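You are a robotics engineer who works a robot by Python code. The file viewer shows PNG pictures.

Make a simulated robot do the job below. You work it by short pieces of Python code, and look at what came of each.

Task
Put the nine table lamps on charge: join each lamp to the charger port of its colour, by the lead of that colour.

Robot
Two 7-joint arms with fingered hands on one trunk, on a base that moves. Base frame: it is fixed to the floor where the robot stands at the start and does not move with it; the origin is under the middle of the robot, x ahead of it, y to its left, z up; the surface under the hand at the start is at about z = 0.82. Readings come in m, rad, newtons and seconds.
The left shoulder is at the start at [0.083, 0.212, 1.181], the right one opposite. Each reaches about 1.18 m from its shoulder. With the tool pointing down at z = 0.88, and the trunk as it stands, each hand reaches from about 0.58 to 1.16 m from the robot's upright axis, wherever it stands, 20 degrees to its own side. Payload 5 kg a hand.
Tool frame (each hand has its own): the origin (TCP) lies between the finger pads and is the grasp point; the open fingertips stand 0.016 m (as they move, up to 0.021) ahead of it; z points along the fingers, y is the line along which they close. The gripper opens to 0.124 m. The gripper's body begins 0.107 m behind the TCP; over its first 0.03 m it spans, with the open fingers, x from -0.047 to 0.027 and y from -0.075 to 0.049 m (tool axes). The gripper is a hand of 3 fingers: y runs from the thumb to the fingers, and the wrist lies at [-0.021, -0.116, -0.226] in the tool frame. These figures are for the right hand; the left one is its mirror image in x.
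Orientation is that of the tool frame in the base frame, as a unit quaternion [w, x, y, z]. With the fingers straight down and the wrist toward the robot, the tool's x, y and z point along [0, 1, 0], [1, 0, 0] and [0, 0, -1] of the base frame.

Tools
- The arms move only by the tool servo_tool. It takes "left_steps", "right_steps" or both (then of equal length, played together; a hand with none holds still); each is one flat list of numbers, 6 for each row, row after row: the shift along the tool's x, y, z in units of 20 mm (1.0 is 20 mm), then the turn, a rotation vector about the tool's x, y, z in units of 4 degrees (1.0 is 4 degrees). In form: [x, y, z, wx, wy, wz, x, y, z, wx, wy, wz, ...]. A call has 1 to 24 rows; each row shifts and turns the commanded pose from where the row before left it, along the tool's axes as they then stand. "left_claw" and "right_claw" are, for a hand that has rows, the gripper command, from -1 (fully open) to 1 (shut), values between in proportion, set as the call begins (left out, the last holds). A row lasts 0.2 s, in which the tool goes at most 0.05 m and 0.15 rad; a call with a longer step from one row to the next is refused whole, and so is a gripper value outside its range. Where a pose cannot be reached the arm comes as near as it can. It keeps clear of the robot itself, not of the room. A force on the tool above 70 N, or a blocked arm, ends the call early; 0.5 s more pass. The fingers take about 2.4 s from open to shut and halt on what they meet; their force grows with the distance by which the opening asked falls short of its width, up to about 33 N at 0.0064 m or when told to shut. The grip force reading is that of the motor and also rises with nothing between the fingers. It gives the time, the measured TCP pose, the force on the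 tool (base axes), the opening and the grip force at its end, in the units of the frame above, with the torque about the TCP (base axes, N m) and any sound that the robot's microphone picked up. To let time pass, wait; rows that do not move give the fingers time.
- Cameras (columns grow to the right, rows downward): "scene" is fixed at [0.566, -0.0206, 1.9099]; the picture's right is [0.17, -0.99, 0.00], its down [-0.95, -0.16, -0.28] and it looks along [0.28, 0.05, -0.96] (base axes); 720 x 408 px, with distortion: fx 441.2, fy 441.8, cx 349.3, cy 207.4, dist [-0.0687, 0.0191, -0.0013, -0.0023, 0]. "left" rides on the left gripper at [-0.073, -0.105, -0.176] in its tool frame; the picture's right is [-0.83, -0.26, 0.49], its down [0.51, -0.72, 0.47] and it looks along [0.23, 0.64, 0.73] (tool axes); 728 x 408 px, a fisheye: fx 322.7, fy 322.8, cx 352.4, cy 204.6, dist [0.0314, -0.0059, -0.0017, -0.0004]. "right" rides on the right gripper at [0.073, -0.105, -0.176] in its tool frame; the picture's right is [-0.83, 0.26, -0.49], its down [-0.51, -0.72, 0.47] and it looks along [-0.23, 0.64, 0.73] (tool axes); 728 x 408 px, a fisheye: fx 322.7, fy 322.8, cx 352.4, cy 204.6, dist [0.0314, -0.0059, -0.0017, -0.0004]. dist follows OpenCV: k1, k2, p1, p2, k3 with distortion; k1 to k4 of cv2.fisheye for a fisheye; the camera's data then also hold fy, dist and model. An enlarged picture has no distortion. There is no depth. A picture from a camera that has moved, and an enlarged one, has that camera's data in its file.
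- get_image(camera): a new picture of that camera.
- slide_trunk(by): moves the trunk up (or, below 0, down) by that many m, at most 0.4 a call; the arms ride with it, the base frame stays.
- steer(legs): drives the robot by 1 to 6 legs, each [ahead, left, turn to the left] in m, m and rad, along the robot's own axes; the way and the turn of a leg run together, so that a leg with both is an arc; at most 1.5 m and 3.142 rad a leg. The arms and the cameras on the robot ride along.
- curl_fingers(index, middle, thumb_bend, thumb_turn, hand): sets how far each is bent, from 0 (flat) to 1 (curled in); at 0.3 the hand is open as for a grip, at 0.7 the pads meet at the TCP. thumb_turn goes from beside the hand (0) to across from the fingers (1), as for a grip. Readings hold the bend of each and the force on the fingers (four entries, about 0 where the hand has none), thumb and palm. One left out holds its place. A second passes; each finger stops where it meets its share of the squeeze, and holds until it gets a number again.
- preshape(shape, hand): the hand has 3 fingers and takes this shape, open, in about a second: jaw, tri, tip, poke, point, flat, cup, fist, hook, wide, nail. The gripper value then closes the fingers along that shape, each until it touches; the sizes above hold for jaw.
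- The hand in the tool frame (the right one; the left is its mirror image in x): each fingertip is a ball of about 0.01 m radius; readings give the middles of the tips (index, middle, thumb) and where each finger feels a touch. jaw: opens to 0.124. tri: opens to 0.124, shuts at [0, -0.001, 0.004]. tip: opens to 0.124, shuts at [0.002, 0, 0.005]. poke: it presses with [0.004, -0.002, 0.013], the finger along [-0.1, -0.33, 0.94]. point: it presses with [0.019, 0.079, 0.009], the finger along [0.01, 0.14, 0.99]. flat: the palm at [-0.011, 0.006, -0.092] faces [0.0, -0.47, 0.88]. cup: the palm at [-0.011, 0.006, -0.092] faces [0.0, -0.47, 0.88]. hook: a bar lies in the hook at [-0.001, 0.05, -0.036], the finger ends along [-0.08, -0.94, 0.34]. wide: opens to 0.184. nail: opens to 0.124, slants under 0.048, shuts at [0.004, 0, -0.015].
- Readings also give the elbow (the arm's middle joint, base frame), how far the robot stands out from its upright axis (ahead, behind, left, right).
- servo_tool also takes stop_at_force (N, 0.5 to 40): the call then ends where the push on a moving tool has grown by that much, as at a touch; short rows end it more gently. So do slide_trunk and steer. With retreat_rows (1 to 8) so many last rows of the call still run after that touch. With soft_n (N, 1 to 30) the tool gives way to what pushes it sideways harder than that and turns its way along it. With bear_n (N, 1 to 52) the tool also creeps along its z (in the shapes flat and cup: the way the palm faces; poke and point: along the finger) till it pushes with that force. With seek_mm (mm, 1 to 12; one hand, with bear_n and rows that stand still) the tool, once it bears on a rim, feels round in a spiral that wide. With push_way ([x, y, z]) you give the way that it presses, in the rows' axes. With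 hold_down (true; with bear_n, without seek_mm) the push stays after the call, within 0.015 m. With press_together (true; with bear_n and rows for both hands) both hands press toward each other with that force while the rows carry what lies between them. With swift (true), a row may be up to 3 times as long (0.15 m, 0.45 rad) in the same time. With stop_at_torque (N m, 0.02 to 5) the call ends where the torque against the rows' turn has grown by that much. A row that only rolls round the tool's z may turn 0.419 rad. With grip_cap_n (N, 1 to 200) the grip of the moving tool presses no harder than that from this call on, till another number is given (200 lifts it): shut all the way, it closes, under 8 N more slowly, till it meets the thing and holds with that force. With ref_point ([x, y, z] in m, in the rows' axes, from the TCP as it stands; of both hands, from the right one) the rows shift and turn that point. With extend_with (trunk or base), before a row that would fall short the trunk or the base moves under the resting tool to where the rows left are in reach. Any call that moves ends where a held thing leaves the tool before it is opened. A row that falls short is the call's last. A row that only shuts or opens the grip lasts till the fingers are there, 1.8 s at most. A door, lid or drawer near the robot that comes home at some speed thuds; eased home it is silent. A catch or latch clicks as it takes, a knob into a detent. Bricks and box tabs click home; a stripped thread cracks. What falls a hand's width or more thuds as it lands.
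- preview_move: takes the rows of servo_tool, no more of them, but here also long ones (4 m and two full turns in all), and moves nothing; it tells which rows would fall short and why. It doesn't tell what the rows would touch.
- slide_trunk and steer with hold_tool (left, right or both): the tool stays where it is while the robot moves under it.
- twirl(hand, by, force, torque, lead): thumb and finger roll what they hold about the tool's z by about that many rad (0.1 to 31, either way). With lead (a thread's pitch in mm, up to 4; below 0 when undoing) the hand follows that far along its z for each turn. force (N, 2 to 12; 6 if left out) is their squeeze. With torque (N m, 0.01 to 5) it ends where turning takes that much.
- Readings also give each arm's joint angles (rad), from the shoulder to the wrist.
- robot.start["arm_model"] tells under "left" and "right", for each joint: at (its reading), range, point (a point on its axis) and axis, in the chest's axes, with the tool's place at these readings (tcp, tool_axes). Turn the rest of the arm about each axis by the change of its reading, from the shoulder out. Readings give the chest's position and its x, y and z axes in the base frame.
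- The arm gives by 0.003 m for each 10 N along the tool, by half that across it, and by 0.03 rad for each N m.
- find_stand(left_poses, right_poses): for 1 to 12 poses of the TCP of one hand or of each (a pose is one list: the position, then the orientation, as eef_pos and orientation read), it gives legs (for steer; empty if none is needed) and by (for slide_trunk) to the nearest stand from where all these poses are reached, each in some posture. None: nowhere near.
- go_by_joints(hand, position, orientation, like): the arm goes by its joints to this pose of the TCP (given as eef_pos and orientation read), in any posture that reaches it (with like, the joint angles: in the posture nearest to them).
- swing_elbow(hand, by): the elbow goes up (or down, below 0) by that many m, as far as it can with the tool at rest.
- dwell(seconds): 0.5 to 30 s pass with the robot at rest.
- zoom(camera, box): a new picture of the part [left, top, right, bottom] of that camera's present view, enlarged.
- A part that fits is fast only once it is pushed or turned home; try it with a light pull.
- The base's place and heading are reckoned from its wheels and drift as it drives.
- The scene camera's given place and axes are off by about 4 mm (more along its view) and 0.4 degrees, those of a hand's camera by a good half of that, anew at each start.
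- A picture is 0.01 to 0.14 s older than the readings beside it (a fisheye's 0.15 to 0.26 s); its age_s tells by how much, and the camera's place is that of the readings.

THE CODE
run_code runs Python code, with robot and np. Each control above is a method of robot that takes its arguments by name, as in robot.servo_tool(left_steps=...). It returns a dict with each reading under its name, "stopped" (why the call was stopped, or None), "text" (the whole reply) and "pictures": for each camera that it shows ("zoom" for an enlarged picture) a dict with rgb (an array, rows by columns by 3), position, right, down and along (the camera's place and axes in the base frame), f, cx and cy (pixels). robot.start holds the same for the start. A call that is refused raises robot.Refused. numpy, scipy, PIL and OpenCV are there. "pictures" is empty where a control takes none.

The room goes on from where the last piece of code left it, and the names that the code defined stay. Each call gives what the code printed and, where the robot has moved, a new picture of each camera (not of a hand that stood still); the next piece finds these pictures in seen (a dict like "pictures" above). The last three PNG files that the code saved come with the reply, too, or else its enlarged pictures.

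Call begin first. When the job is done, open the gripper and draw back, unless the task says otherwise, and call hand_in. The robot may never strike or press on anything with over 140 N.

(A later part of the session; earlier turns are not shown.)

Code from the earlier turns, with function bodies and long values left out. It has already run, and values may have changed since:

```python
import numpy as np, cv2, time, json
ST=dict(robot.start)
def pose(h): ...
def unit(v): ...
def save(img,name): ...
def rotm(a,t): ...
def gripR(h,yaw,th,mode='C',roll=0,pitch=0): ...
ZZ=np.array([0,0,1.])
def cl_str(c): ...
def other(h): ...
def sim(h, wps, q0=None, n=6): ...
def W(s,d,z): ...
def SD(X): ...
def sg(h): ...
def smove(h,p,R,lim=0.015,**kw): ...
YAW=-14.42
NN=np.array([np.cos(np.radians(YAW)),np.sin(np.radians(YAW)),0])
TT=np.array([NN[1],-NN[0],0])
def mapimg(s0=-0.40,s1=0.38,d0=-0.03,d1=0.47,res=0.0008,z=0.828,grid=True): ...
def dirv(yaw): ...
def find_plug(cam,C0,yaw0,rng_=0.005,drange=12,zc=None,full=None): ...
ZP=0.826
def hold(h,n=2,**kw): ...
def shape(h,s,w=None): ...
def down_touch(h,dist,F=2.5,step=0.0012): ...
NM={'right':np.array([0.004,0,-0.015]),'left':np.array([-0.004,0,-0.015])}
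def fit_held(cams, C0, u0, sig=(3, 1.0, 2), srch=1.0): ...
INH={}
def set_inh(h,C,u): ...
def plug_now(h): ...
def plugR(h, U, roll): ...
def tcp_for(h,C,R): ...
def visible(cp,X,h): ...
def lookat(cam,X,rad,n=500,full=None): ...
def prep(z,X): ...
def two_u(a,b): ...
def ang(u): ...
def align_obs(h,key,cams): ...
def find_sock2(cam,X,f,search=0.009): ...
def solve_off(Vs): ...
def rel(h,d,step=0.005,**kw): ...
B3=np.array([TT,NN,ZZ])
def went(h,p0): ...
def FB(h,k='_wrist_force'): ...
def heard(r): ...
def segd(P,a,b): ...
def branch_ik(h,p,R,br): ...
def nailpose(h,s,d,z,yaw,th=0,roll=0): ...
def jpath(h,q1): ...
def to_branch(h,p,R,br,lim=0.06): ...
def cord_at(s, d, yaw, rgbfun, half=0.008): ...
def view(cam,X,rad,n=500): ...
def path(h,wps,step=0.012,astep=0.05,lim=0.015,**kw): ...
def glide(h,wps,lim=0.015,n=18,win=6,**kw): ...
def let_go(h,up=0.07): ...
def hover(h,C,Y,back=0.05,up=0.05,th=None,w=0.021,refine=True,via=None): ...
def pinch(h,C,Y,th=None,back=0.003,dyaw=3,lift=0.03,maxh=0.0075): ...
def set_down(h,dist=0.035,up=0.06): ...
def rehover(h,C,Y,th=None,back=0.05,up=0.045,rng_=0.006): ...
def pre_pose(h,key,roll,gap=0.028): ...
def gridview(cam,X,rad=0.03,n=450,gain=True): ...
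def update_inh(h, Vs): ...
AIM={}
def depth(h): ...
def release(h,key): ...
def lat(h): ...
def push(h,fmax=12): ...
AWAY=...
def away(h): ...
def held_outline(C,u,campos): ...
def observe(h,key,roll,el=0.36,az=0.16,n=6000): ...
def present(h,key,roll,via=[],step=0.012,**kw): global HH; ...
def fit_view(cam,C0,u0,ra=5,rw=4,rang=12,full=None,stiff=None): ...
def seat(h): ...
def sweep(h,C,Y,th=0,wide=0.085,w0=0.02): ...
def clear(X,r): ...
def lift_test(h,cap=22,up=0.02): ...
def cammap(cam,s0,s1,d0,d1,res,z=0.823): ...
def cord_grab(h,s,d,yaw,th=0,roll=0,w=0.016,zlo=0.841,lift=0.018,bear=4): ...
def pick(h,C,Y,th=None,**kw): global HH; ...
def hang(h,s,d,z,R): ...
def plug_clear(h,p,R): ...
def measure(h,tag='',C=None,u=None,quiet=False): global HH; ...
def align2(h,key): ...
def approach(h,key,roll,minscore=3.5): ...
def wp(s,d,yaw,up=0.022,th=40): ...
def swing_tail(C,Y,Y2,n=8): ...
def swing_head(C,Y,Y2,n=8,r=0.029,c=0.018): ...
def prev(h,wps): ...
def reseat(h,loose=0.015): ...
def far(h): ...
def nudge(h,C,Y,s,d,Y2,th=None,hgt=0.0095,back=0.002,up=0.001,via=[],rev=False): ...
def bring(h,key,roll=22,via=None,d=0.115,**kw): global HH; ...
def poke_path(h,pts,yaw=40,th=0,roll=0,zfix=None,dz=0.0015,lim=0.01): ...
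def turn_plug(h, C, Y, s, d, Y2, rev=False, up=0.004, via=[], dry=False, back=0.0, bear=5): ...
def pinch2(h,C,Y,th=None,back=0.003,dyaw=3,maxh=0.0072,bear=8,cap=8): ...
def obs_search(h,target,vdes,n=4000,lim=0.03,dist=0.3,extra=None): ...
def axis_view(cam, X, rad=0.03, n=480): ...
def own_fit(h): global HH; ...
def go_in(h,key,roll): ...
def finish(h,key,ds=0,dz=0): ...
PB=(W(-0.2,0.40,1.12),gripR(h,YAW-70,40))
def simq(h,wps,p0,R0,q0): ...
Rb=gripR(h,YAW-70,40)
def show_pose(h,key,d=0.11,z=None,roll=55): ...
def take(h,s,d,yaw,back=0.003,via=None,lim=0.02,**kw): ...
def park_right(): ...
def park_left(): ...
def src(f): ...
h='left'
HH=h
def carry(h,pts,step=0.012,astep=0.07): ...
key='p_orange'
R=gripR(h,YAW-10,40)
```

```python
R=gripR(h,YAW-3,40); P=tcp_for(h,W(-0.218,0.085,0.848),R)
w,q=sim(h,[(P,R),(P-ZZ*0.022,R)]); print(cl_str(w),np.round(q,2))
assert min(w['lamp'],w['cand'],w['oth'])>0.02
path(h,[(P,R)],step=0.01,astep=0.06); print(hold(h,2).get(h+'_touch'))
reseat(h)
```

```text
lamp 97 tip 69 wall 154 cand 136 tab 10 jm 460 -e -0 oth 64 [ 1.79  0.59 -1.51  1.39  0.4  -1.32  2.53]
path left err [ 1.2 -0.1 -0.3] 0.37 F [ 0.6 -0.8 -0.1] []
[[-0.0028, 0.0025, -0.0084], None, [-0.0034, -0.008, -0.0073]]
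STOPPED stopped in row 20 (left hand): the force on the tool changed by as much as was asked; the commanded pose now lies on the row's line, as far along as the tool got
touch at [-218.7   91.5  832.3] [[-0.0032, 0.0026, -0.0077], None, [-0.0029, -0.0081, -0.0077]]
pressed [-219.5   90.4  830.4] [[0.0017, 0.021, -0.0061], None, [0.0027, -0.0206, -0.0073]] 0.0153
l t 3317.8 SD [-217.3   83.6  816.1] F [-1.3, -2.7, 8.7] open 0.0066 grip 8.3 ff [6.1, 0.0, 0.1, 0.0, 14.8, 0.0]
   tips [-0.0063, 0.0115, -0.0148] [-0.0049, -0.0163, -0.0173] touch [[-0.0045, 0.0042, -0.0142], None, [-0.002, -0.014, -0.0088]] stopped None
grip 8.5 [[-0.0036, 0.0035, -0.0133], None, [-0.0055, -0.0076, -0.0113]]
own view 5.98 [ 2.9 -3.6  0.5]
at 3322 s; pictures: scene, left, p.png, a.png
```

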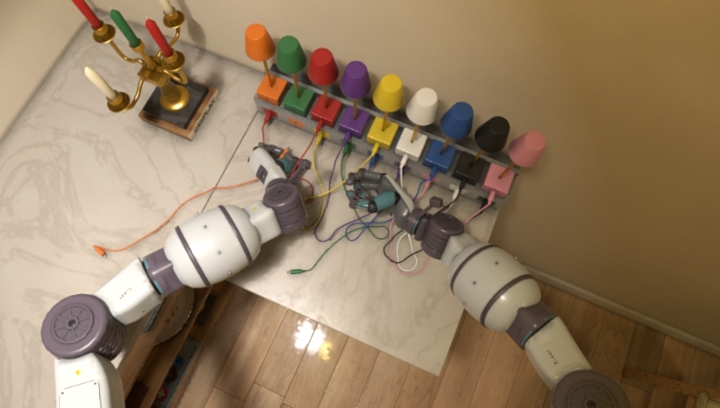

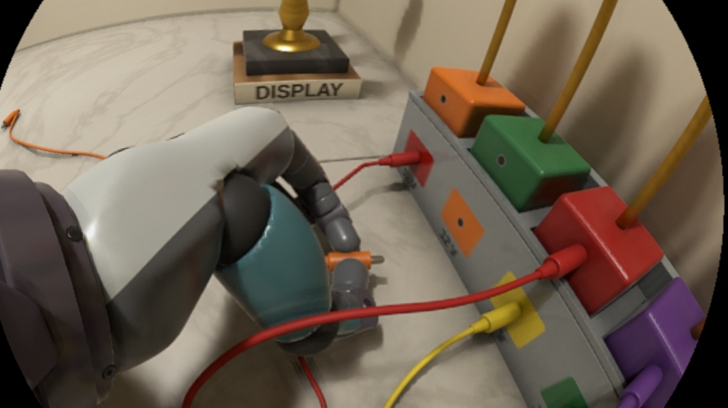

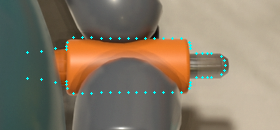

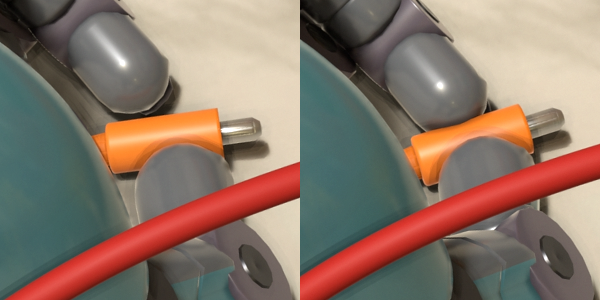

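```python
own_fit(h)
p,R=pose(h)
bring(h,key,22,via=[(p-TT*0.035+ZZ*0.008,R),(p-TT*0.035+ZZ*0.06-NN*0.02,R)])
```

```text
lamp 18 tip -2 wall 83 cand 119 tab 28 jm 476 -e -0 oth 85 [ 1.84  0.44 -1.32  1.03  0.74 -1.26  2.43]
path left err [1.3 2.9 1.3] 0.5 F [ 0.   0.  -0.1] []
[[-0.0034, 0.0038, -0.0133], None, [-0.0043, -0.0074, -0.0116]]
final pose lamp 18 tip -2 wall 83 cand 136 tab 31 jm 0.63 e 0.0000
obs cost 0.14 cam [0.1238 0.1082 1.0243] tcp [-0.0724  0.14    0.9208] lamp 67 tip 110 wall 152 cand 340 tab 41 jm 378 -e -0 oth 114
path right err [ 0.3 -0.7 -0.8] 0.25 F [ 0.1 -0.1 -1.3] []
 [6.1, 7.0] in hand [-4.  -2.3 -8. ] [-0.817 -0.165  0.553] tilt 34.1 yaw +2.4 pitch +5.3
  side view offset [ 0.  -0.4 -0. ]
 [6.5, 7.1] in hand [-4.2 -2.4 -7.7] [-0.818 -0.165  0.551] tilt 34.0 yaw +2.4 pitch +5.3
  side view offset [ 0.  -0.8 -0.1]
12 {'p_red': 25, 'l_red': 19} lamp 14 tip -2 wall 83 cand 133 tab 40 jm 479 -e -0 oth 48
22 {'p_red': 15, 'l_red': 24} lamp 14 tip -2 wall 83 cand 130 tab 34 jm 521 -e -0 oth 74
30 {'p_red': 8} lamp 14 tip -2 wall 83 cand 127 tab 28 jm 560 -e -0 oth 94
at 3329 s; pictures: scene, right, left, b.png
```

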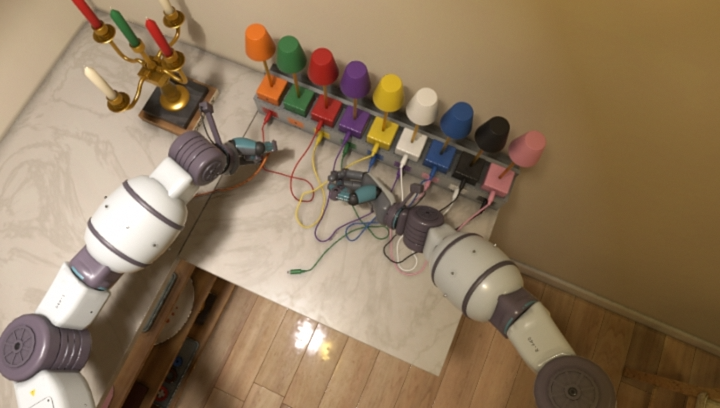

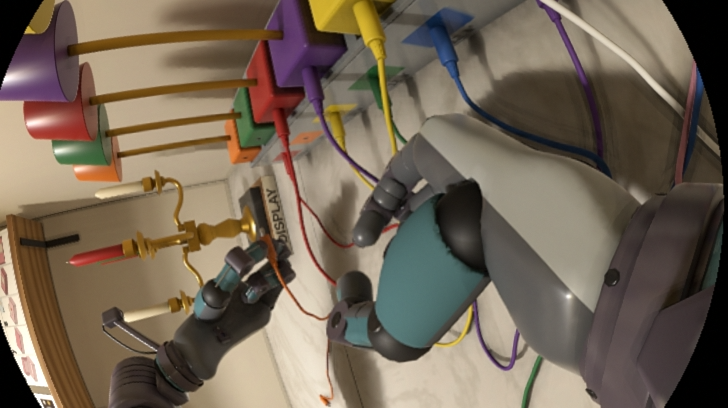

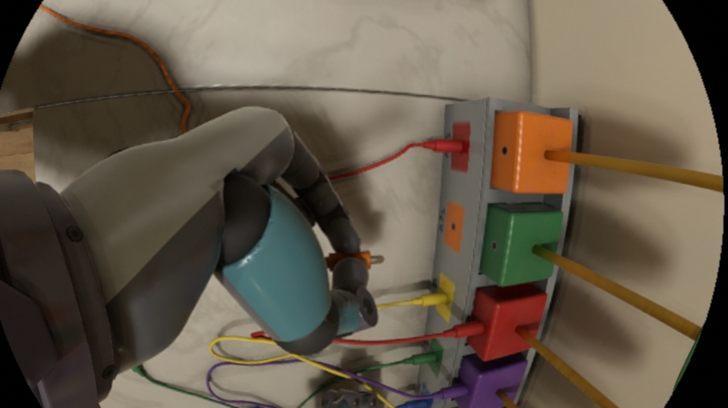

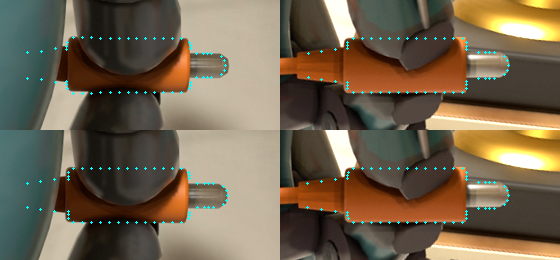

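```python
go_in(h,key,22)
print(hold(h,2).get(h+'_touch'))
```

```text
path left err [-0.5 -0.4  0.6] 0.53 F [ 0.3 -0.9 -0.2] []
lamp 14 tip -2 wall 83 cand 130 tab 34 jm 530 -e -0 oth 75 {'p_red': 15, 'l_red': 24}
  left score 6.08 x [-0.1 -0.9 -0.2] sock 0.93 [ 0.4 -0.   1.8] wn [ 0.98 -0.18] e 0.5
  right score 5.97 x [ 1.   1.5 -0.3] sock 0.95 [ 5.3 -0.  -4. ] wn [ 0.44 -0.9 ] e 2.7
 off [ 0.   0.  -2.9] gaps [21.7 22.3] lsq [-0. 22. -3.]
 left over [ 0.4 -0.  -0.3] gap 2.9
[[-0.0048, 0.0035, -0.0131], None, [-0.0037, -0.0077, -0.0126]]
at 3340 s; pictures: scene, left, b.png, c.png
```

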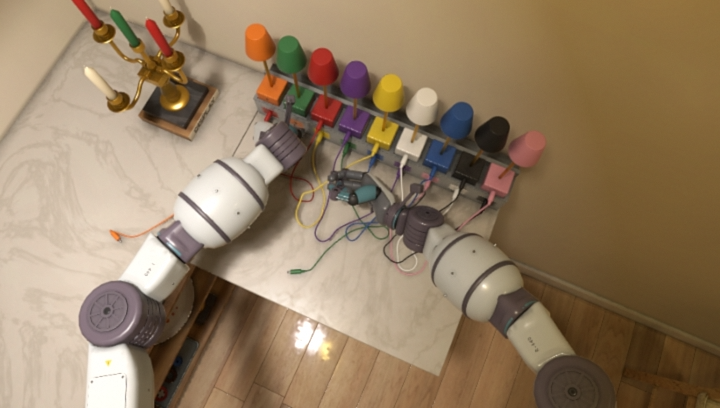

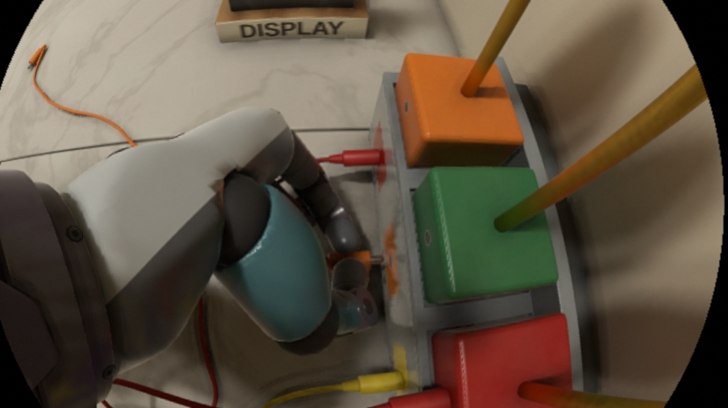

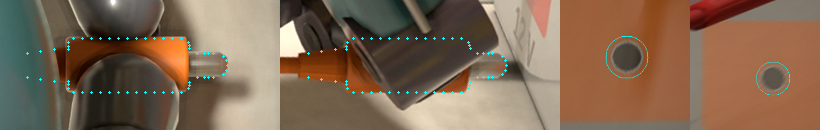

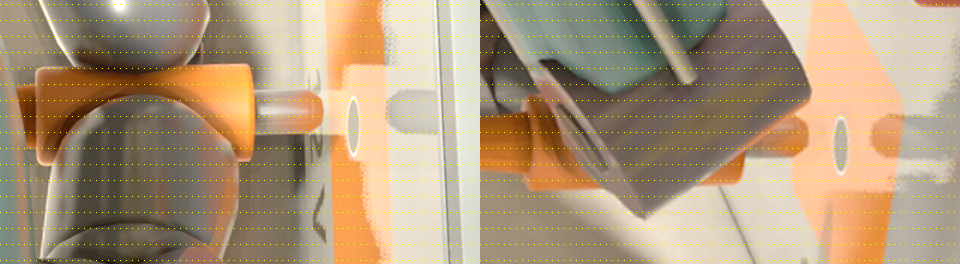

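```python
AIM[h]=pose(h)[0]+TT*0.0018-ZZ*0.0004
rel(h,lat(h)*0.85); hold(h,3)
print((B3@lat(h)*1000).round(1), depth(h))
C,u=plug_now(h); save(np.hstack([axis_view(c,C+u*0.010,0.03) for c in (h,other(h))]),'c.png')
```

```text
[ 0.7  0.  -1. ] -3.401677410223347
at 3341 s; pictures: scene, c.png
```

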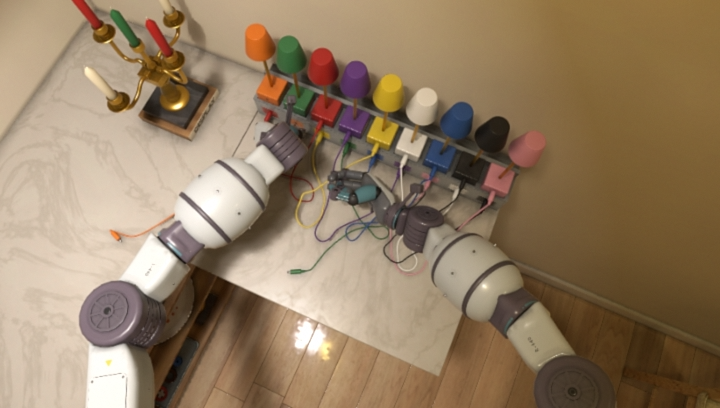

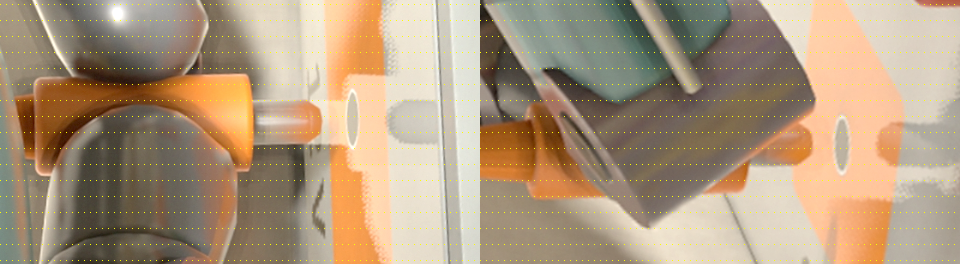

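```python
finish(h,key,-0.2,0.0)
```

```text
-0.2:(-0,-0,-0) -0.2:(0,-0,-0) 2.2:(1,-1,-0) 4.1:(2,-1,0) 5.1:(2,-4,1) 5.4:(-0,-7,-1) 8.5:(0,-5,0) 10.9:(1,-6,0) 11.1:(1,-9,1) ['heard: snap'] against aim [ 1.3  0.  -1.2]
True
seated: +-0.4 mm [  1.5 -12.3   0. ]
released []
at 3366 s; pictures: scene, left, d.png
```

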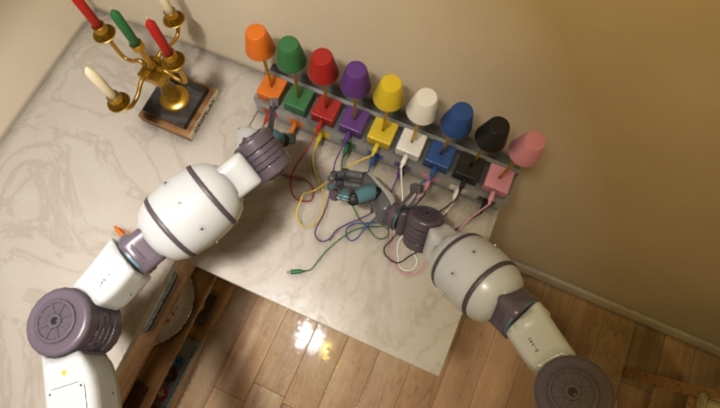

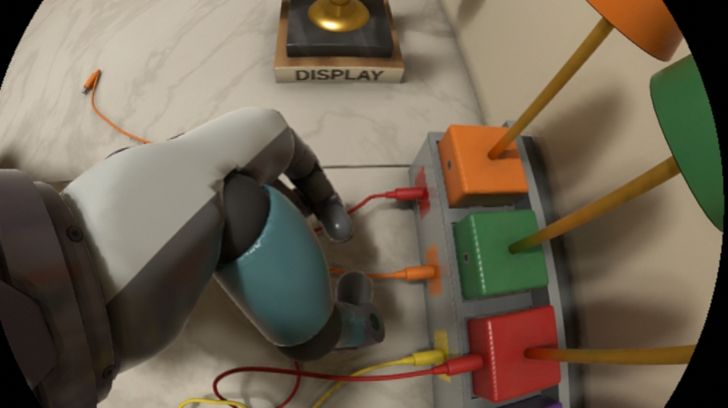

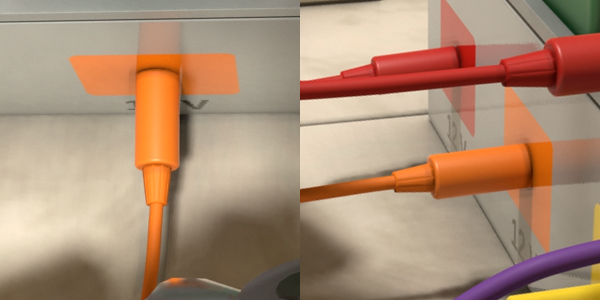

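```python
park_right()
p,R=pose('left'); s=SD(p); path('left',[(W(s[0],0.2,1.0),R),(W(-0.45,0.62,1.10),gripR('left',YAW-50,40))],step=0.04,astep=0.13); hold('left')
save(mapimg(-0.65,0.25,-0.08,0.50,0.0008),'m.png')
```

```text
path right err [ 2.   2.2 -1. ] 0.43 F [-0.4  0.1  0.5] []
path left err [ 0.7  1.  -1.3] 0.37 F [-0.8  0.3 -0.2] []
at 3374 s; pictures: scene, right, left, m.png
```

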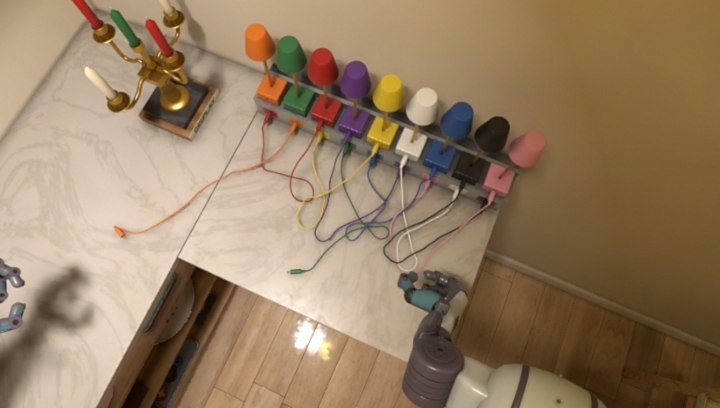

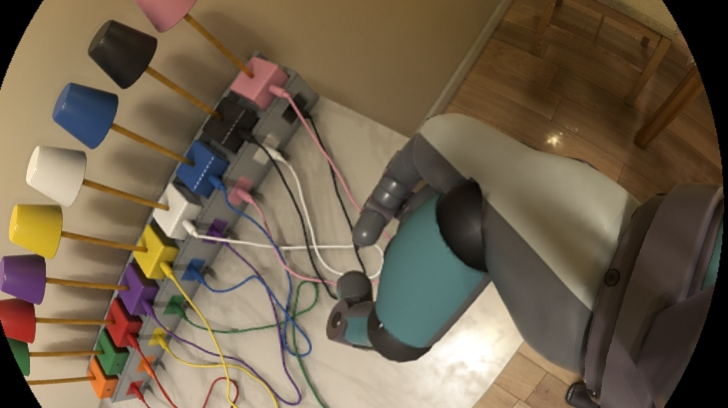

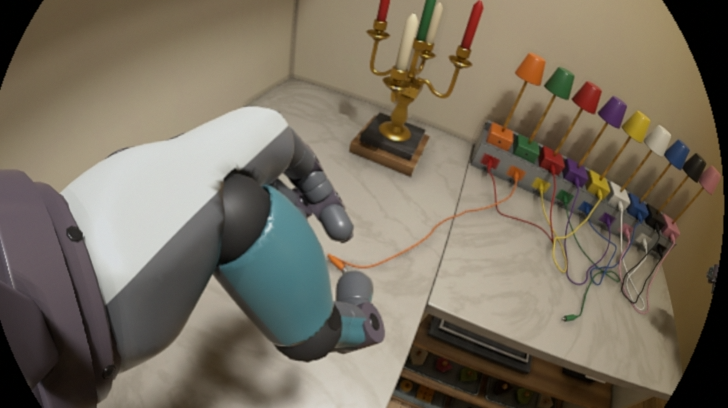

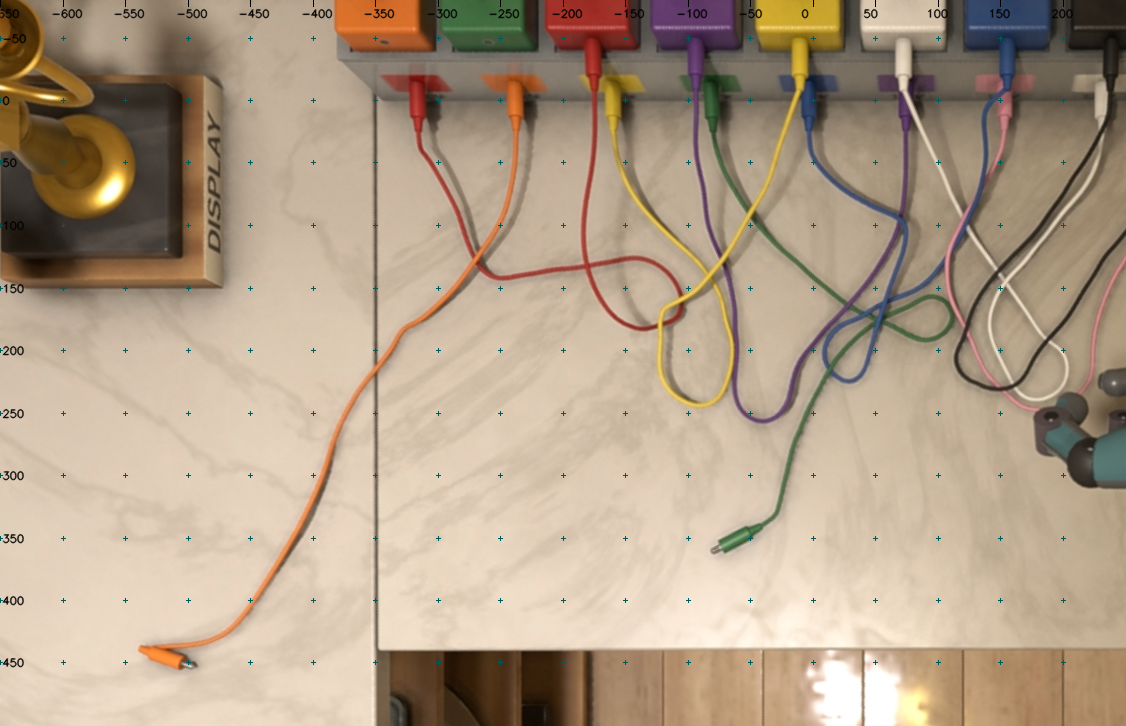

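```python
import dis,io
b=io.StringIO(); dis.dis(turn_plug,file=b)
L=[l.split() for l in b.getvalue().splitlines() if l.strip()]
out=[]
for l in L:
    t=' '.join(l)
    if '(' in t: out.append(t[t.index('(')+1:-1])
    elif 'CALL' in t: out.append('!')
    elif 'UNPACK' in t: out.append('unpack'+l[-1])
print(' '.join(out))
C,Y,im=find_plug('scene',W(-0.062,0.351,ZP),YAW+118,0.005,12); save(im,'a.png'); print(SD(C),Y-YAW)
```

```text
rev to L1 180 to L2 0 o gripR + NULL h, Y o + th ! Ra gripR + NULL h, Y2 o + th ! Rb gripR + NULL h, Y Y2 + 2 / o + th ! Rm C W + NULL s, d ZP ! + 2 / M sim + NULL h, C ZZ 0.12 * + dirv + NULL Y, o + ! 0.04 * - Ra NM h @ - Ra C ZZ 0.05 * + dirv + NULL Y, o + ! 0.04 * - Ra NM h @ - Ra C ZZ 0.01 * + Ra NM h @ - Ra M ZZ 0.014 up + * + Rm NM h @ - Rm W + NULL s, d 0.836 ! Rb NM h @ - Rb ! unpack2 w q print + NULL cl_str + NULL w ! np round + NULL|self q 2 ! ! dry to L3 None w '-e' -0.002 bool(>) to L4 w 'jm' 0.02 bool(>) to L4 w 'oth' 0.03 bool(>) to L4 min + NULL w 'lamp' w 'cand' w 'wall' ! 0.008 bool(>) to L5 shape + NULL h 'nail' 0.021 ! C ZZ 0.05 * + dirv + NULL Y, o + ! 0.04 * - Ra NM h @ - P path + NULL h P ZZ 0.07 * + Ra 0.035 0.12 0.008 ('step', 'astep', 'lim') ! smove + NULL h P Ra 0.005 True ('lim', 'quiet') ! hold + NULL h ! Y Y0 find_plug + NULL h, C Y 0.005 9 ! unpack3 C, Y im save + NULL im 'b.png' ! pinch2 + NULL h, C Y, o + th, back rev to L6 -1 to L7 1 * 3 bear ('th', 'back', 'dyaw', 'bear') ! lift_test + NULL h 14 up ('cap', 'up') ! plug_now + NULL h ! 0 2 zc pose + NULL h ! 1 R0 rotm + NULL ZZ np radians + NULL|self Y2 Y0 - ! ! R0 @ Rb rotm + NULL ZZ np radians + NULL|self Y2 Y0 - ! 2 / ! R0 @ Rm zc M 2 path + NULL h tcp_for + NULL h M Rm ! Rm tcp_for + NULL h W + NULL s, d zc ! Rb ! Rb 0.008 0.08 0.003 ('step', 'astep', 'lim')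 ! hold + NULL h ! r print + NULL r get + NULL|self h '_touch' + ! ! set_down + NULL h zc ZP - 0.008 + 0.06 ('dist', 'up') ! None
plug scene [-61.7 351.4 826. ] yaw 102.5 score 8.05
[-0.0617  0.3514  0.826 ] 116.93905200199383
at 3374 s; pictures: a.png
```

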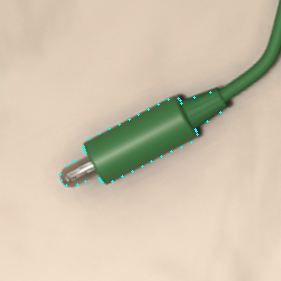

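```python
def turn2(h,C,Y,pts,rev=True,th=0,up=0.004,dry=False,back=0.0,bear=5):
    global HH; HH=h
    o=180 if rev else 0; Ra=gripR(h,Y+o,th)
    wp=[(C+ZZ*0.12-dirv(Y+o)*0.04-Ra@NM[h],Ra),(C+ZZ*0.05-dirv(Y+o)*0.04-Ra@NM[h],Ra),(C+ZZ*0.01-Ra@NM[h],Ra)]
    for s,d,y in pts:
        R=gripR(h,YAW+y+o,th); wp.append((W(s,d,0.836+up)-R@NM[h],R))
    w,q=sim(h,wp); print(cl_str(w),np.round(q,2))
    if dry: return
    assert w['-e']>-0.002 and w['jm']>0.02 and w['oth']>0.03 and min(w['lamp'],w['cand'],w['wall'])>0.02
    shape(h,'nail',0.021); P=wp[1][0]
    path(h,[(P+ZZ*0.07,Ra)],step=0.035,astep=0.12,lim=0.008); smove(h,P,Ra,lim=0.005,quiet=True); hold(h)
    C,Y,im=find_plug(h,C,Y,0.005,9); save(im,'b.png')
    pinch2(h,C,Y+o,th=th,back=back*(-1 if rev else 1),dyaw=3,bear=bear); lift_test(h,cap=14,up=up)
    zc=plug_now(h)[0][2]; R0=pose(h)[1]; wp=[]
    for s,d,y in pts:
        R=rotm(ZZ,np.radians(YAW+y-Y))@R0; wp.append((tcp_for(h,W(s,d,zc),R),R))
    path(h,wp,step=0.008,astep=0.08,lim=0.003); print(hold(h).get(h+'_touch'))
pts=[(-0.14,0.355,95),(-0.225,0.32,55),(-0.25,0.26,15),(-0.225,0.21,-12)]
turn2(h,C,Y,pts,dry=True)
turn2(h,C,Y,pts)
save(mapimg(-0.45,0.25,-0.05,0.45,0.0007),'m.png')
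```

```text
lamp 94 tip 191 wall 176 cand 51 tab 31 jm 189 -e -0 oth 155 [ 1.93  0.52 -1.46  0.77  2.08 -1.62 -1.81]
lamp 94 tip 191 wall 176 cand 51 tab 31 jm 189 -e -0 oth 155 [ 1.93  0.52 -1.46  0.77  2.08 -1.62 -1.81]
path left err [-1.   0.6  0.9] 0.23 F [-0.8 -0.2 -0.8] []
plug left [-59.7 347.7 826. ] yaw 103.8 score 7.06
STOPPED stopped in row 14 (left hand): the force on the tool changed by as much as was asked; the commanded pose now lies on the row's line, as far along as the tool got
nails off (along, across, up) [0.6 2.1 4.4] [[-0.01, 0.0143, -0.0044], None, None]
STOPPED stopped in row 5 (left hand): the force on the tool changed by as much as was asked; the commanded pose now lies on the row's line, as far along as the tool got
nails off (along, across, up) [-1.6 -1.5  4.7] None
STOPPED stopped in row 6 (left hand): the force on the tool changed by as much as was asked; the commanded pose now lies on the row's line, as far along as the tool got
nails off (along, across, up) [ 0.1 -0.7  4.5] [[-0.0104, 0.015, -0.0037], None, None]
pressed [ 0.1 -0.2  4.1] [[-0.0108, 0.0138, -0.0048], None, None] [-1.8  0.9  5. ]
l t 3398.8 SD [-63.6 350.4 815.1] F [1.3, 0.1, 3.2] open 0.0058 grip 8.6 ff [9.0, 0.0, 0.0, 0.0, 5.5, 0.1]
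   tips [-0.0055, 0.0109, -0.0151] [-0.0026, -0.0151, -0.0166] touch [[-0.0068, 0.0057, -0.0118], None, [-0.004, -0.0073, -0.0141]] stopped None
closed [-0.7 -0.3  4.1]
grip 12.1 [[-0.0053, 0.004, -0.0125], None, [-0.0046, -0.006, -0.014]]
path left err [-1.3  1.3 -1.2] 0.41 F [ 0.7  0.3 -0.5] []
[[-0.0016, 0.0043, -0.0101], None, [-0.0029, -0.007, -0.0124]]
at 3411 s; pictures: scene, left, b.png, m.png
```

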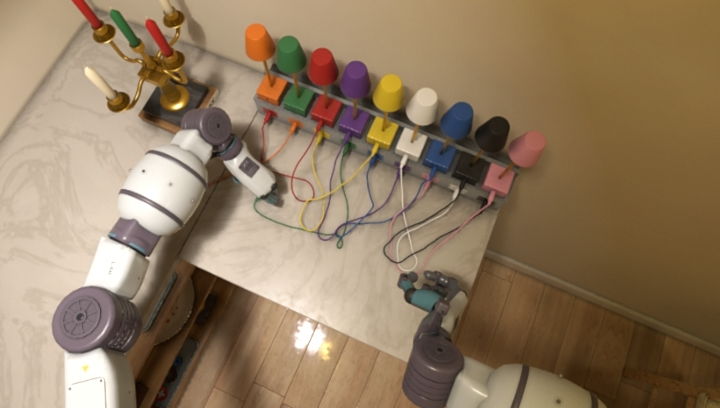

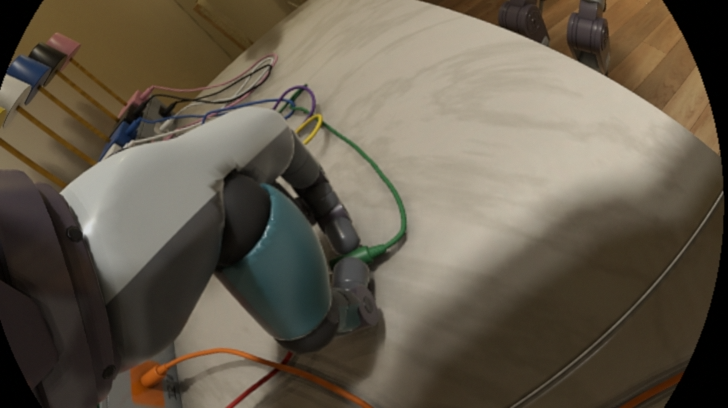

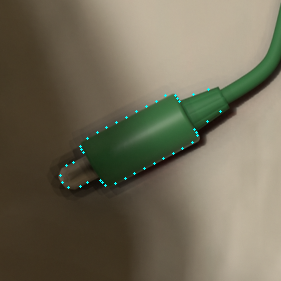

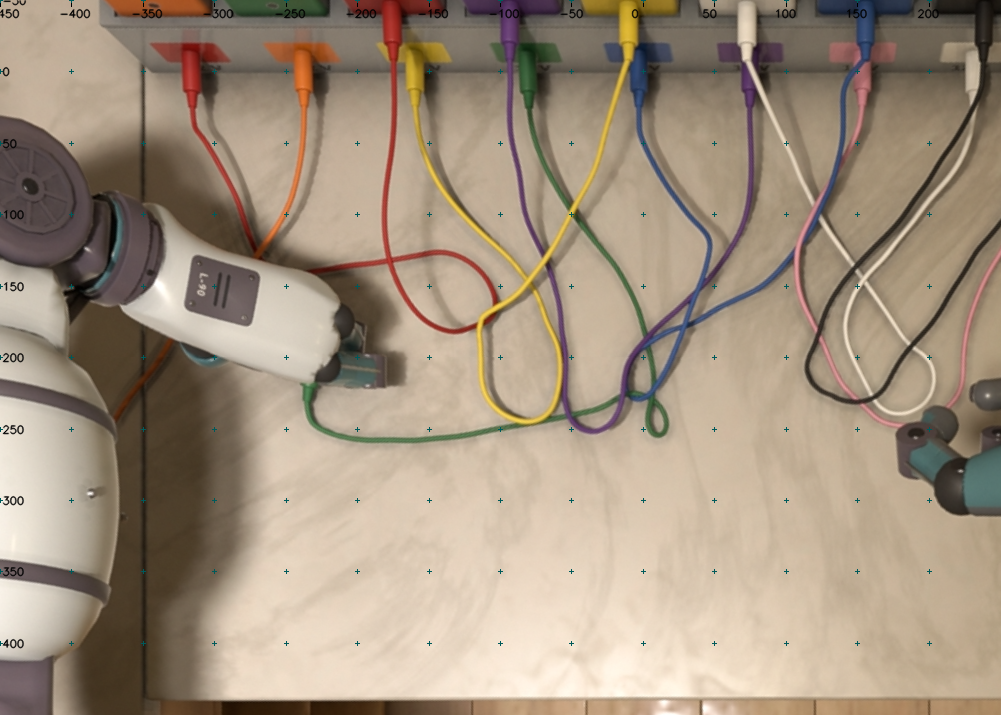

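```python
set_down(h,plug_now(h)[0][2]-ZP+0.008,0.06)
p,R=pose('left'); path('left',[(p+ZZ*0.06-NN*0.08+TT*0.02,R),(W(-0.40,0.50,1.08),gripR('left',YAW-50,40))],step=0.04,astep=0.13); hold('left')
save(mapimg(-0.45,0.25,-0.05,0.45,0.0007),'m.png')
```

```text
STOPPED stopped in row 5 (left hand): the force on the tool changed by as much as was asked; the commanded pose now lies on the row's line, as far along as the tool got
down True [-225.  212.  829.]
path left err [ 2.1 -0.  -0.1] 0.35 F [-0.1  0.3 -0.3] []
at 3422 s; pictures: scene, left, m.png
```

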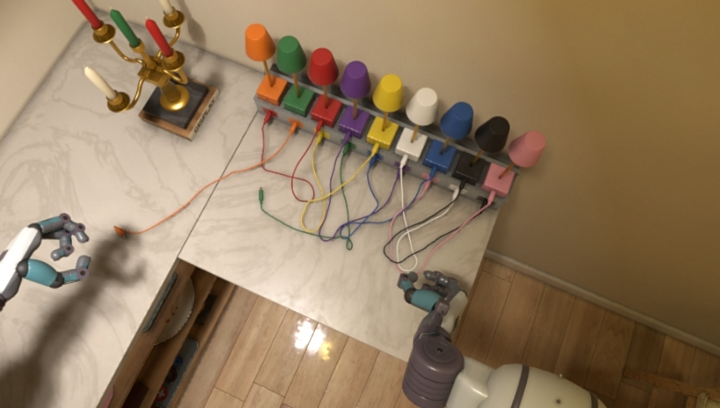

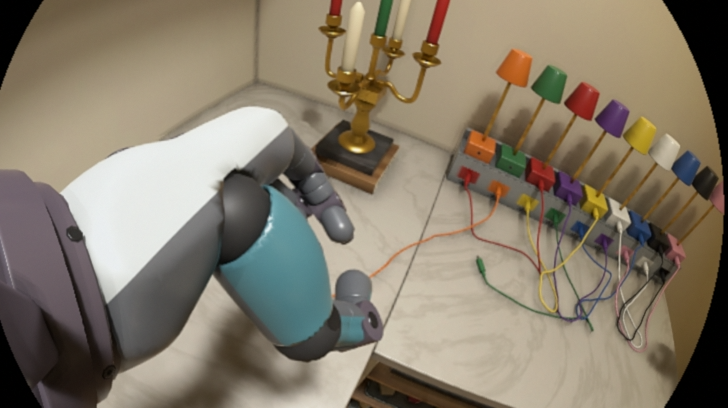

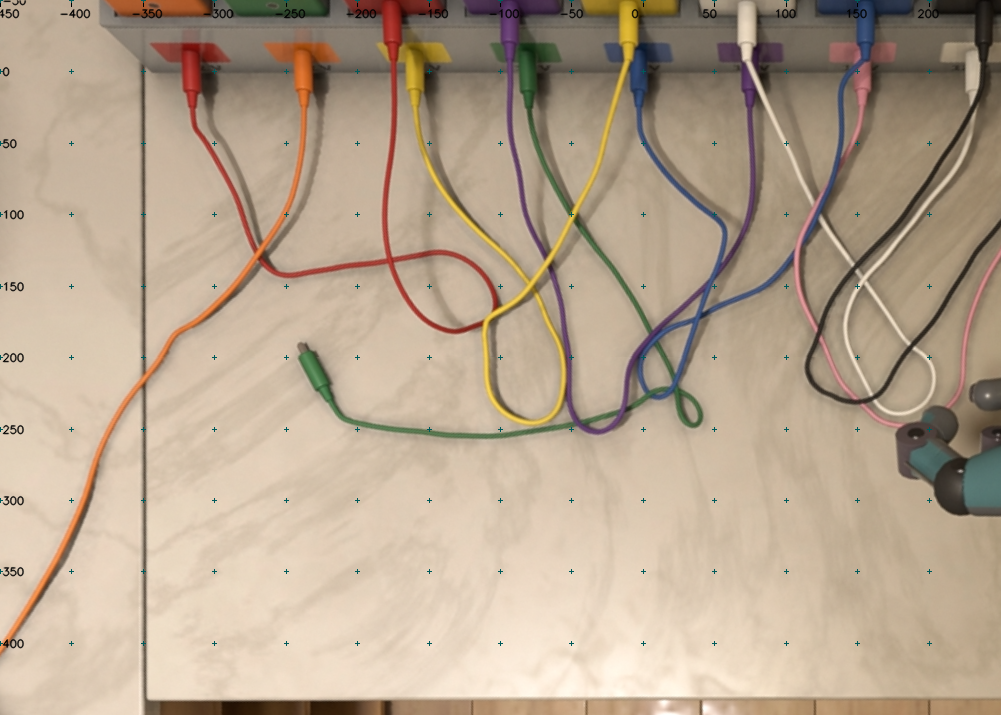

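```python
C,Y,im=find_plug('scene',W(-0.229,0.208,ZP),YAW+27,0.005,12); print(Y-YAW)
R=gripR(h,Y-3*sg(h),40); w,q=sim(h,[(C+ZZ*0.13-dirv(Y)*0.05-R@NM[h],R),(C+ZZ*0.05-dirv(Y)*0.05-R@NM[h],R),(C+ZZ*0.004-R@NM[h],R)]); print(cl_str(w),np.round(q,2))
print(robot.start['arm_model']['left'] if False else [j['range'] for j in robot.start['arm_model']['left']['joints']] if 'joints' in robot.start['arm_model']['left'] else robot.start['arm_model']['left'].keys())
```

```text
plug scene [-230.6  209.3  826. ] yaw 12.6 score 7.56
27.060010142274045
lamp 188 tip 183 wall 261 cand 206 tab 9 jm 0 -e -25 oth 138 [ 1.69  0.57 -1.38  1.54  0.39 -1.93  2.9 ]
dict_keys(['at', 'range', 'point', 'axis', 'slides', 'tcp', 'tool_axes'])
at 3422 s; pictures: 4230_zoom.png
```

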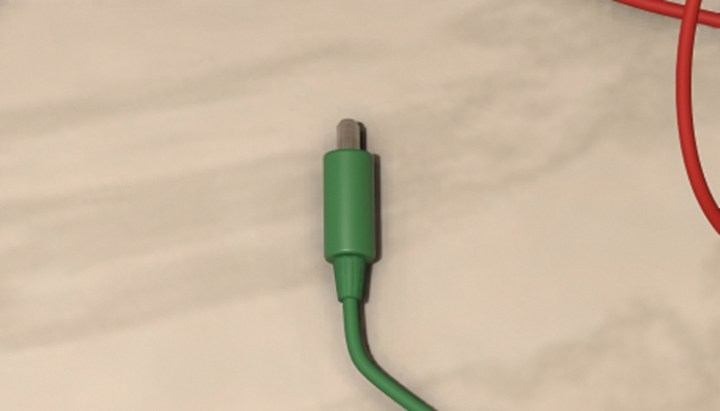

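```python
print(robot.start['arm_model']['left']['range'])
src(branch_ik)
for y in (5,10,15,20,25,30):
    R=gripR(h,YAW+y,40); w,q=sim(h,[(C+ZZ*0.13-dirv(Y)*0.05-R@NM[h],R),(C+ZZ*0.05-dirv(Y)*0.05-R@NM[h],R),(C+ZZ*0.004-R@NM[h],R)]); print(y,cl_str(w),np.round(q,2))
R=gripR(h,Y+3,40); P=C+ZZ*0.004-R@NM[h]
for br in 'AB':
    try: b=branch_ik(h,P,R,br); print(br,b)
    except Exception as e: print(br,repr(e))
```

```text
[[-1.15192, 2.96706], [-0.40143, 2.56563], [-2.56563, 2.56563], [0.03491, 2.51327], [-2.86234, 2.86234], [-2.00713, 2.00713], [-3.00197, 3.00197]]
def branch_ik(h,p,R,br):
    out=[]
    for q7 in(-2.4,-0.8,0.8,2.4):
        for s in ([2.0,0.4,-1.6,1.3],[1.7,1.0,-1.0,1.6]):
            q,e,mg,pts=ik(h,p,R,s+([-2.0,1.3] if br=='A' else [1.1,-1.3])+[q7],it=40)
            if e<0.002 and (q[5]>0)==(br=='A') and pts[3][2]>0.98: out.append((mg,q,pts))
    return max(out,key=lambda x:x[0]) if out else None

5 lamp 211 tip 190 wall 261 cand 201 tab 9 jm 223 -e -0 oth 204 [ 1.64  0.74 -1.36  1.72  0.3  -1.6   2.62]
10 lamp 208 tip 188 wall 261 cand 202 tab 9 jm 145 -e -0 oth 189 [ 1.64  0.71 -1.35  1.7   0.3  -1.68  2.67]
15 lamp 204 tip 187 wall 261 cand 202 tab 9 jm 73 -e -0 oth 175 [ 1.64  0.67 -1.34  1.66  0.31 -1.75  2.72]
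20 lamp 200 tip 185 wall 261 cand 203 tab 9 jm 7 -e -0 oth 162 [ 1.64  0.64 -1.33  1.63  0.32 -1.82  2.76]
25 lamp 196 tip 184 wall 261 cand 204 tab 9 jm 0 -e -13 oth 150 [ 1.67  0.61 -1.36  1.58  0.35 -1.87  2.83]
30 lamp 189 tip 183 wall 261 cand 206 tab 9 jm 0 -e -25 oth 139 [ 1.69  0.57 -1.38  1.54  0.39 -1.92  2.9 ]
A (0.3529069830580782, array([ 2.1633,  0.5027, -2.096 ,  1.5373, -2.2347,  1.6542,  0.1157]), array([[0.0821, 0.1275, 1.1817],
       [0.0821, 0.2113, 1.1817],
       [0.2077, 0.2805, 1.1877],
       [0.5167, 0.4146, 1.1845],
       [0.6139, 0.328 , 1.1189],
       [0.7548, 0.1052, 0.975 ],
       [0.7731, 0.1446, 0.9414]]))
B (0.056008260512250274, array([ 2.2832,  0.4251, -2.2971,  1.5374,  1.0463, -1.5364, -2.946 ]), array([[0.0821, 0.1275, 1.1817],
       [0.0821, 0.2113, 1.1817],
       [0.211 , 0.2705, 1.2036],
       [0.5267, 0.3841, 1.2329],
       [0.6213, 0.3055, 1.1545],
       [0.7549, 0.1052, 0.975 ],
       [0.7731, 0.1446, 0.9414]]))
at 3422 s; pictures: none, as the robot has not moved
```

```python
qA=branch_ik(h,P,R,'A')[1]
sv=INH[h]; INH[h]=(np.array([-0.004,-0.001,-0.010]),unit(np.array([-0.82,-0.15,0.55])))
key='l_green'
w,q=simq(h,[(P+ZZ*0.08,R),show_pose(h,key,0.115),pre_pose(h,key,24,0.045),pre_pose(h,key,24,-0.009)],P,R,qA); print(cl_str(w),np.round(q,2))
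print(plug_clear(h,*pre_pose(h,key,24,-0.009)))
print(PB, AWAY['left'][0], SD(AWAY['left'][0]))
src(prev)
print(prev(h,[(P+ZZ*0.12-dirv(Y)*0.05,R),(P,R)]))
```

```text
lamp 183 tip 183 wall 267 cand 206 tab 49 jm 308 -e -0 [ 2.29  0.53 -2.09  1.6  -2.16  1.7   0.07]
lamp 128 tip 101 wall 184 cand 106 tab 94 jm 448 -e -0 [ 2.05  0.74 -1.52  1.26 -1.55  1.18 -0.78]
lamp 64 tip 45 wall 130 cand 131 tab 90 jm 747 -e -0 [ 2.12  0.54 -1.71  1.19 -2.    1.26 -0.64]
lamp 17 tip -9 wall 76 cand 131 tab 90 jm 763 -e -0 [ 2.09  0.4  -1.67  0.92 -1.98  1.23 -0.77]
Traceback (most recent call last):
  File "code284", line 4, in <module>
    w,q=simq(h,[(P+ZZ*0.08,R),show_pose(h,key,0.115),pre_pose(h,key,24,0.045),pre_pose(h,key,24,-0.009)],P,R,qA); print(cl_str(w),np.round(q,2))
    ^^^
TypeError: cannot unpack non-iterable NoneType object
at 3422 s; pictures: none, as the robot has not moved
```

```python
INH[h]=sv
away('right')
print(SD(PB) if np.shape(PB)==(3,) else PB)
Rb=gripR('left',YAW-10,40); Pb=W(-0.2,0.4,1.12)
path('left',[(Pb,Rb)],step=0.04,astep=0.13); hold('left')
to_branch('left',Pb,Rb,'A'); print(ST['left_joint angles'])
```

```text
path right err [-0.5 -2.4  1.1] 0.4 F [-0.5 -0.4  0. ] []
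Traceback (most recent call last):
  File "code285", line 3, in <module>
    print(SD(PB) if np.shape(PB)==(3,) else PB)
                    ~~~~~~~~^^^^
ValueError: setting an array element with a sequence. The requested array has an inhomogeneous shape after 2 dimensions. The detected shape was (2, 3) + inhomogeneous part.
at 3424 s; pictures: scene, right
```

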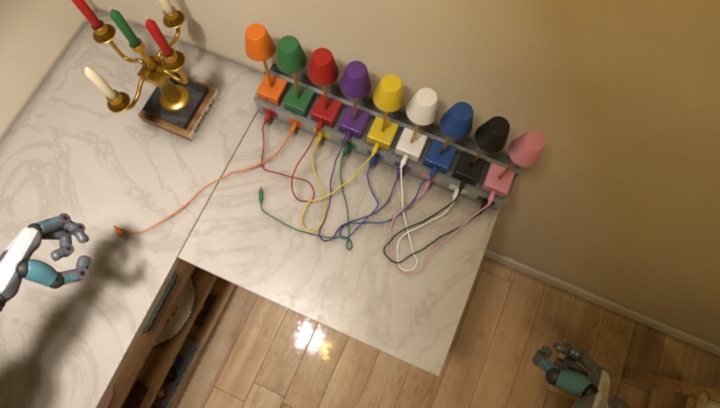

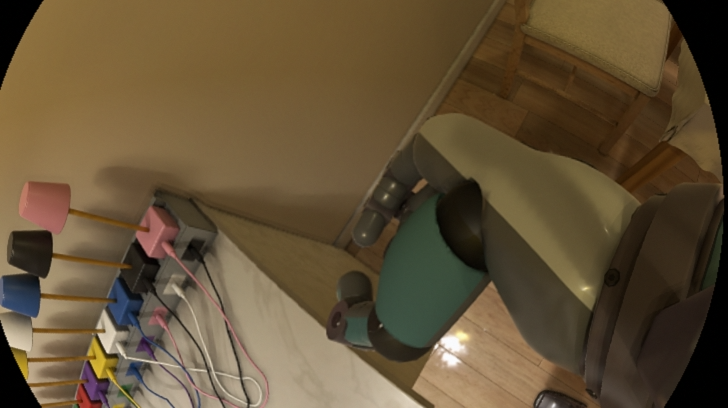

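```python
print(SD(PB[0]))
path('left',[PB],step=0.04,astep=0.13); hold('left')
to_branch('left',PB[0],PB[1],'A'); print(ST['left_joint angles'])
```

```text
[-0.2   0.4   1.12]
path left err [-0.1 -3.3 -0.5] 0.49 F [-0.1  1.2  0.5] []
joint path lamp 347 tip 319 wall 254 cand 223 tab 267 oth 591
gj left None [ 0.8  0.9 -0.5] 0.18 [1.911, 1.389, -1.112, 2.094, -1.571, 0.902, -2.077] [0.2041, 0.6748, 1.1706]
[1.911, 1.389, -1.112, 2.094, -1.571, 0.902, -2.077]
at 3432 s; pictures: scene, left
```

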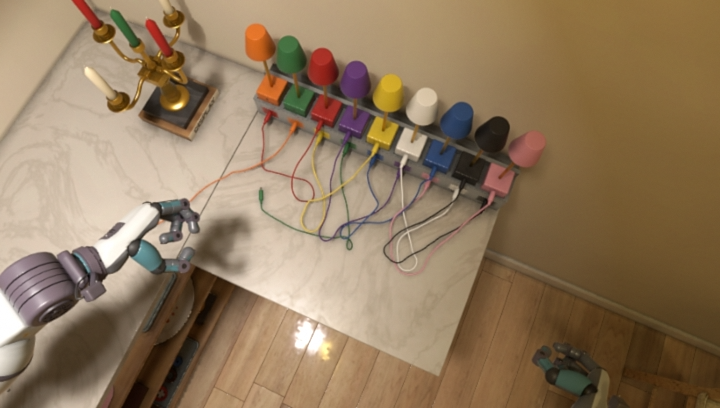

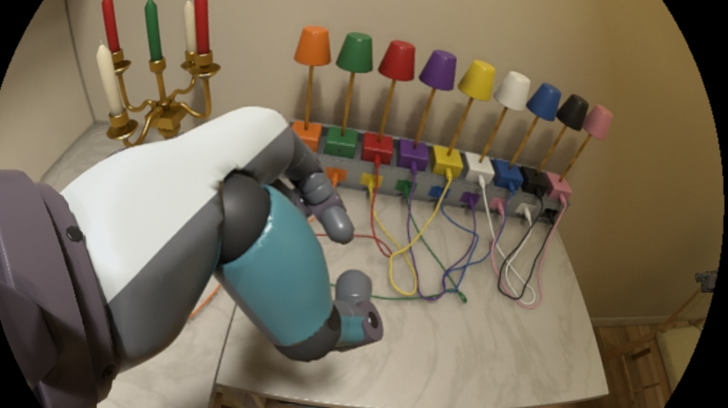

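```python
h='left'; HH=h
C,Y=take(h,-0.2306,0.2093,27,back=0.004)
```

```text
plug scene [-230.5  209.4  826. ] yaw 12.5 score 7.60
lamp 189 tip 183 wall 267 cand 206 tab 9 jm 0 -e -1 oth 417 [ 2.1   0.53 -1.99  1.54 -2.31  1.71  0.07]
path left err [-0.9 -0.2 -0.5] 0.27 F [0.3 0.3 0. ] []
at the plug: lamp 194 tip 183 wall 268 cand 205 tab 10 jm 264 -e -0 oth 433 [2.119, 0.618, -1.927, 1.747, -2.334, 1.817, 0.066]
plug left [-228.4  208.7  826. ] yaw 13.4 score 7.64
plug left [-228.5  208.6  826. ] yaw 15.1 score 7.37
STOPPED stopped in row 11 (left hand): the force on the tool changed by as much as was asked; the commanded pose now lies on the row's line, as far along as the tool got
nails off (along, across, up) [-0.7 -0.3  5.7] [None, None, [0.0034, -0.0239, -0.0061]]
pressed [-0.5 -1.3  3.9] [[0.002, 0.0225, -0.0074], None, [0.0027, -0.023, -0.0063]] [ 0.  -2.2 10. ]
l t 3450.3 SD [-227.5  206.3  816.5] F [0.2, -2.1, 7.6] open 0.0043 grip 7.8 ff [7.5, 0.1, 0.0, 0.0, 13.3, 0.1]
   tips [-0.0057, 0.0093, -0.014] [-0.0053, -0.0165, -0.0164] touch [[-0.0035, 0.0034, -0.0125], None, [-0.0021, -0.013, -0.0089]] stopped None
closed [-1.  -2.3  4.6]
grip 8.2 [[-0.0047, 0.0026, -0.0113], None, [-0.0044, -0.0103, -0.0108]]
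own view 5.82 [ 4.  -3.6 -0.1] squeeze 8.3
at 3454 s; pictures: scene, left, a.png, p.png
```

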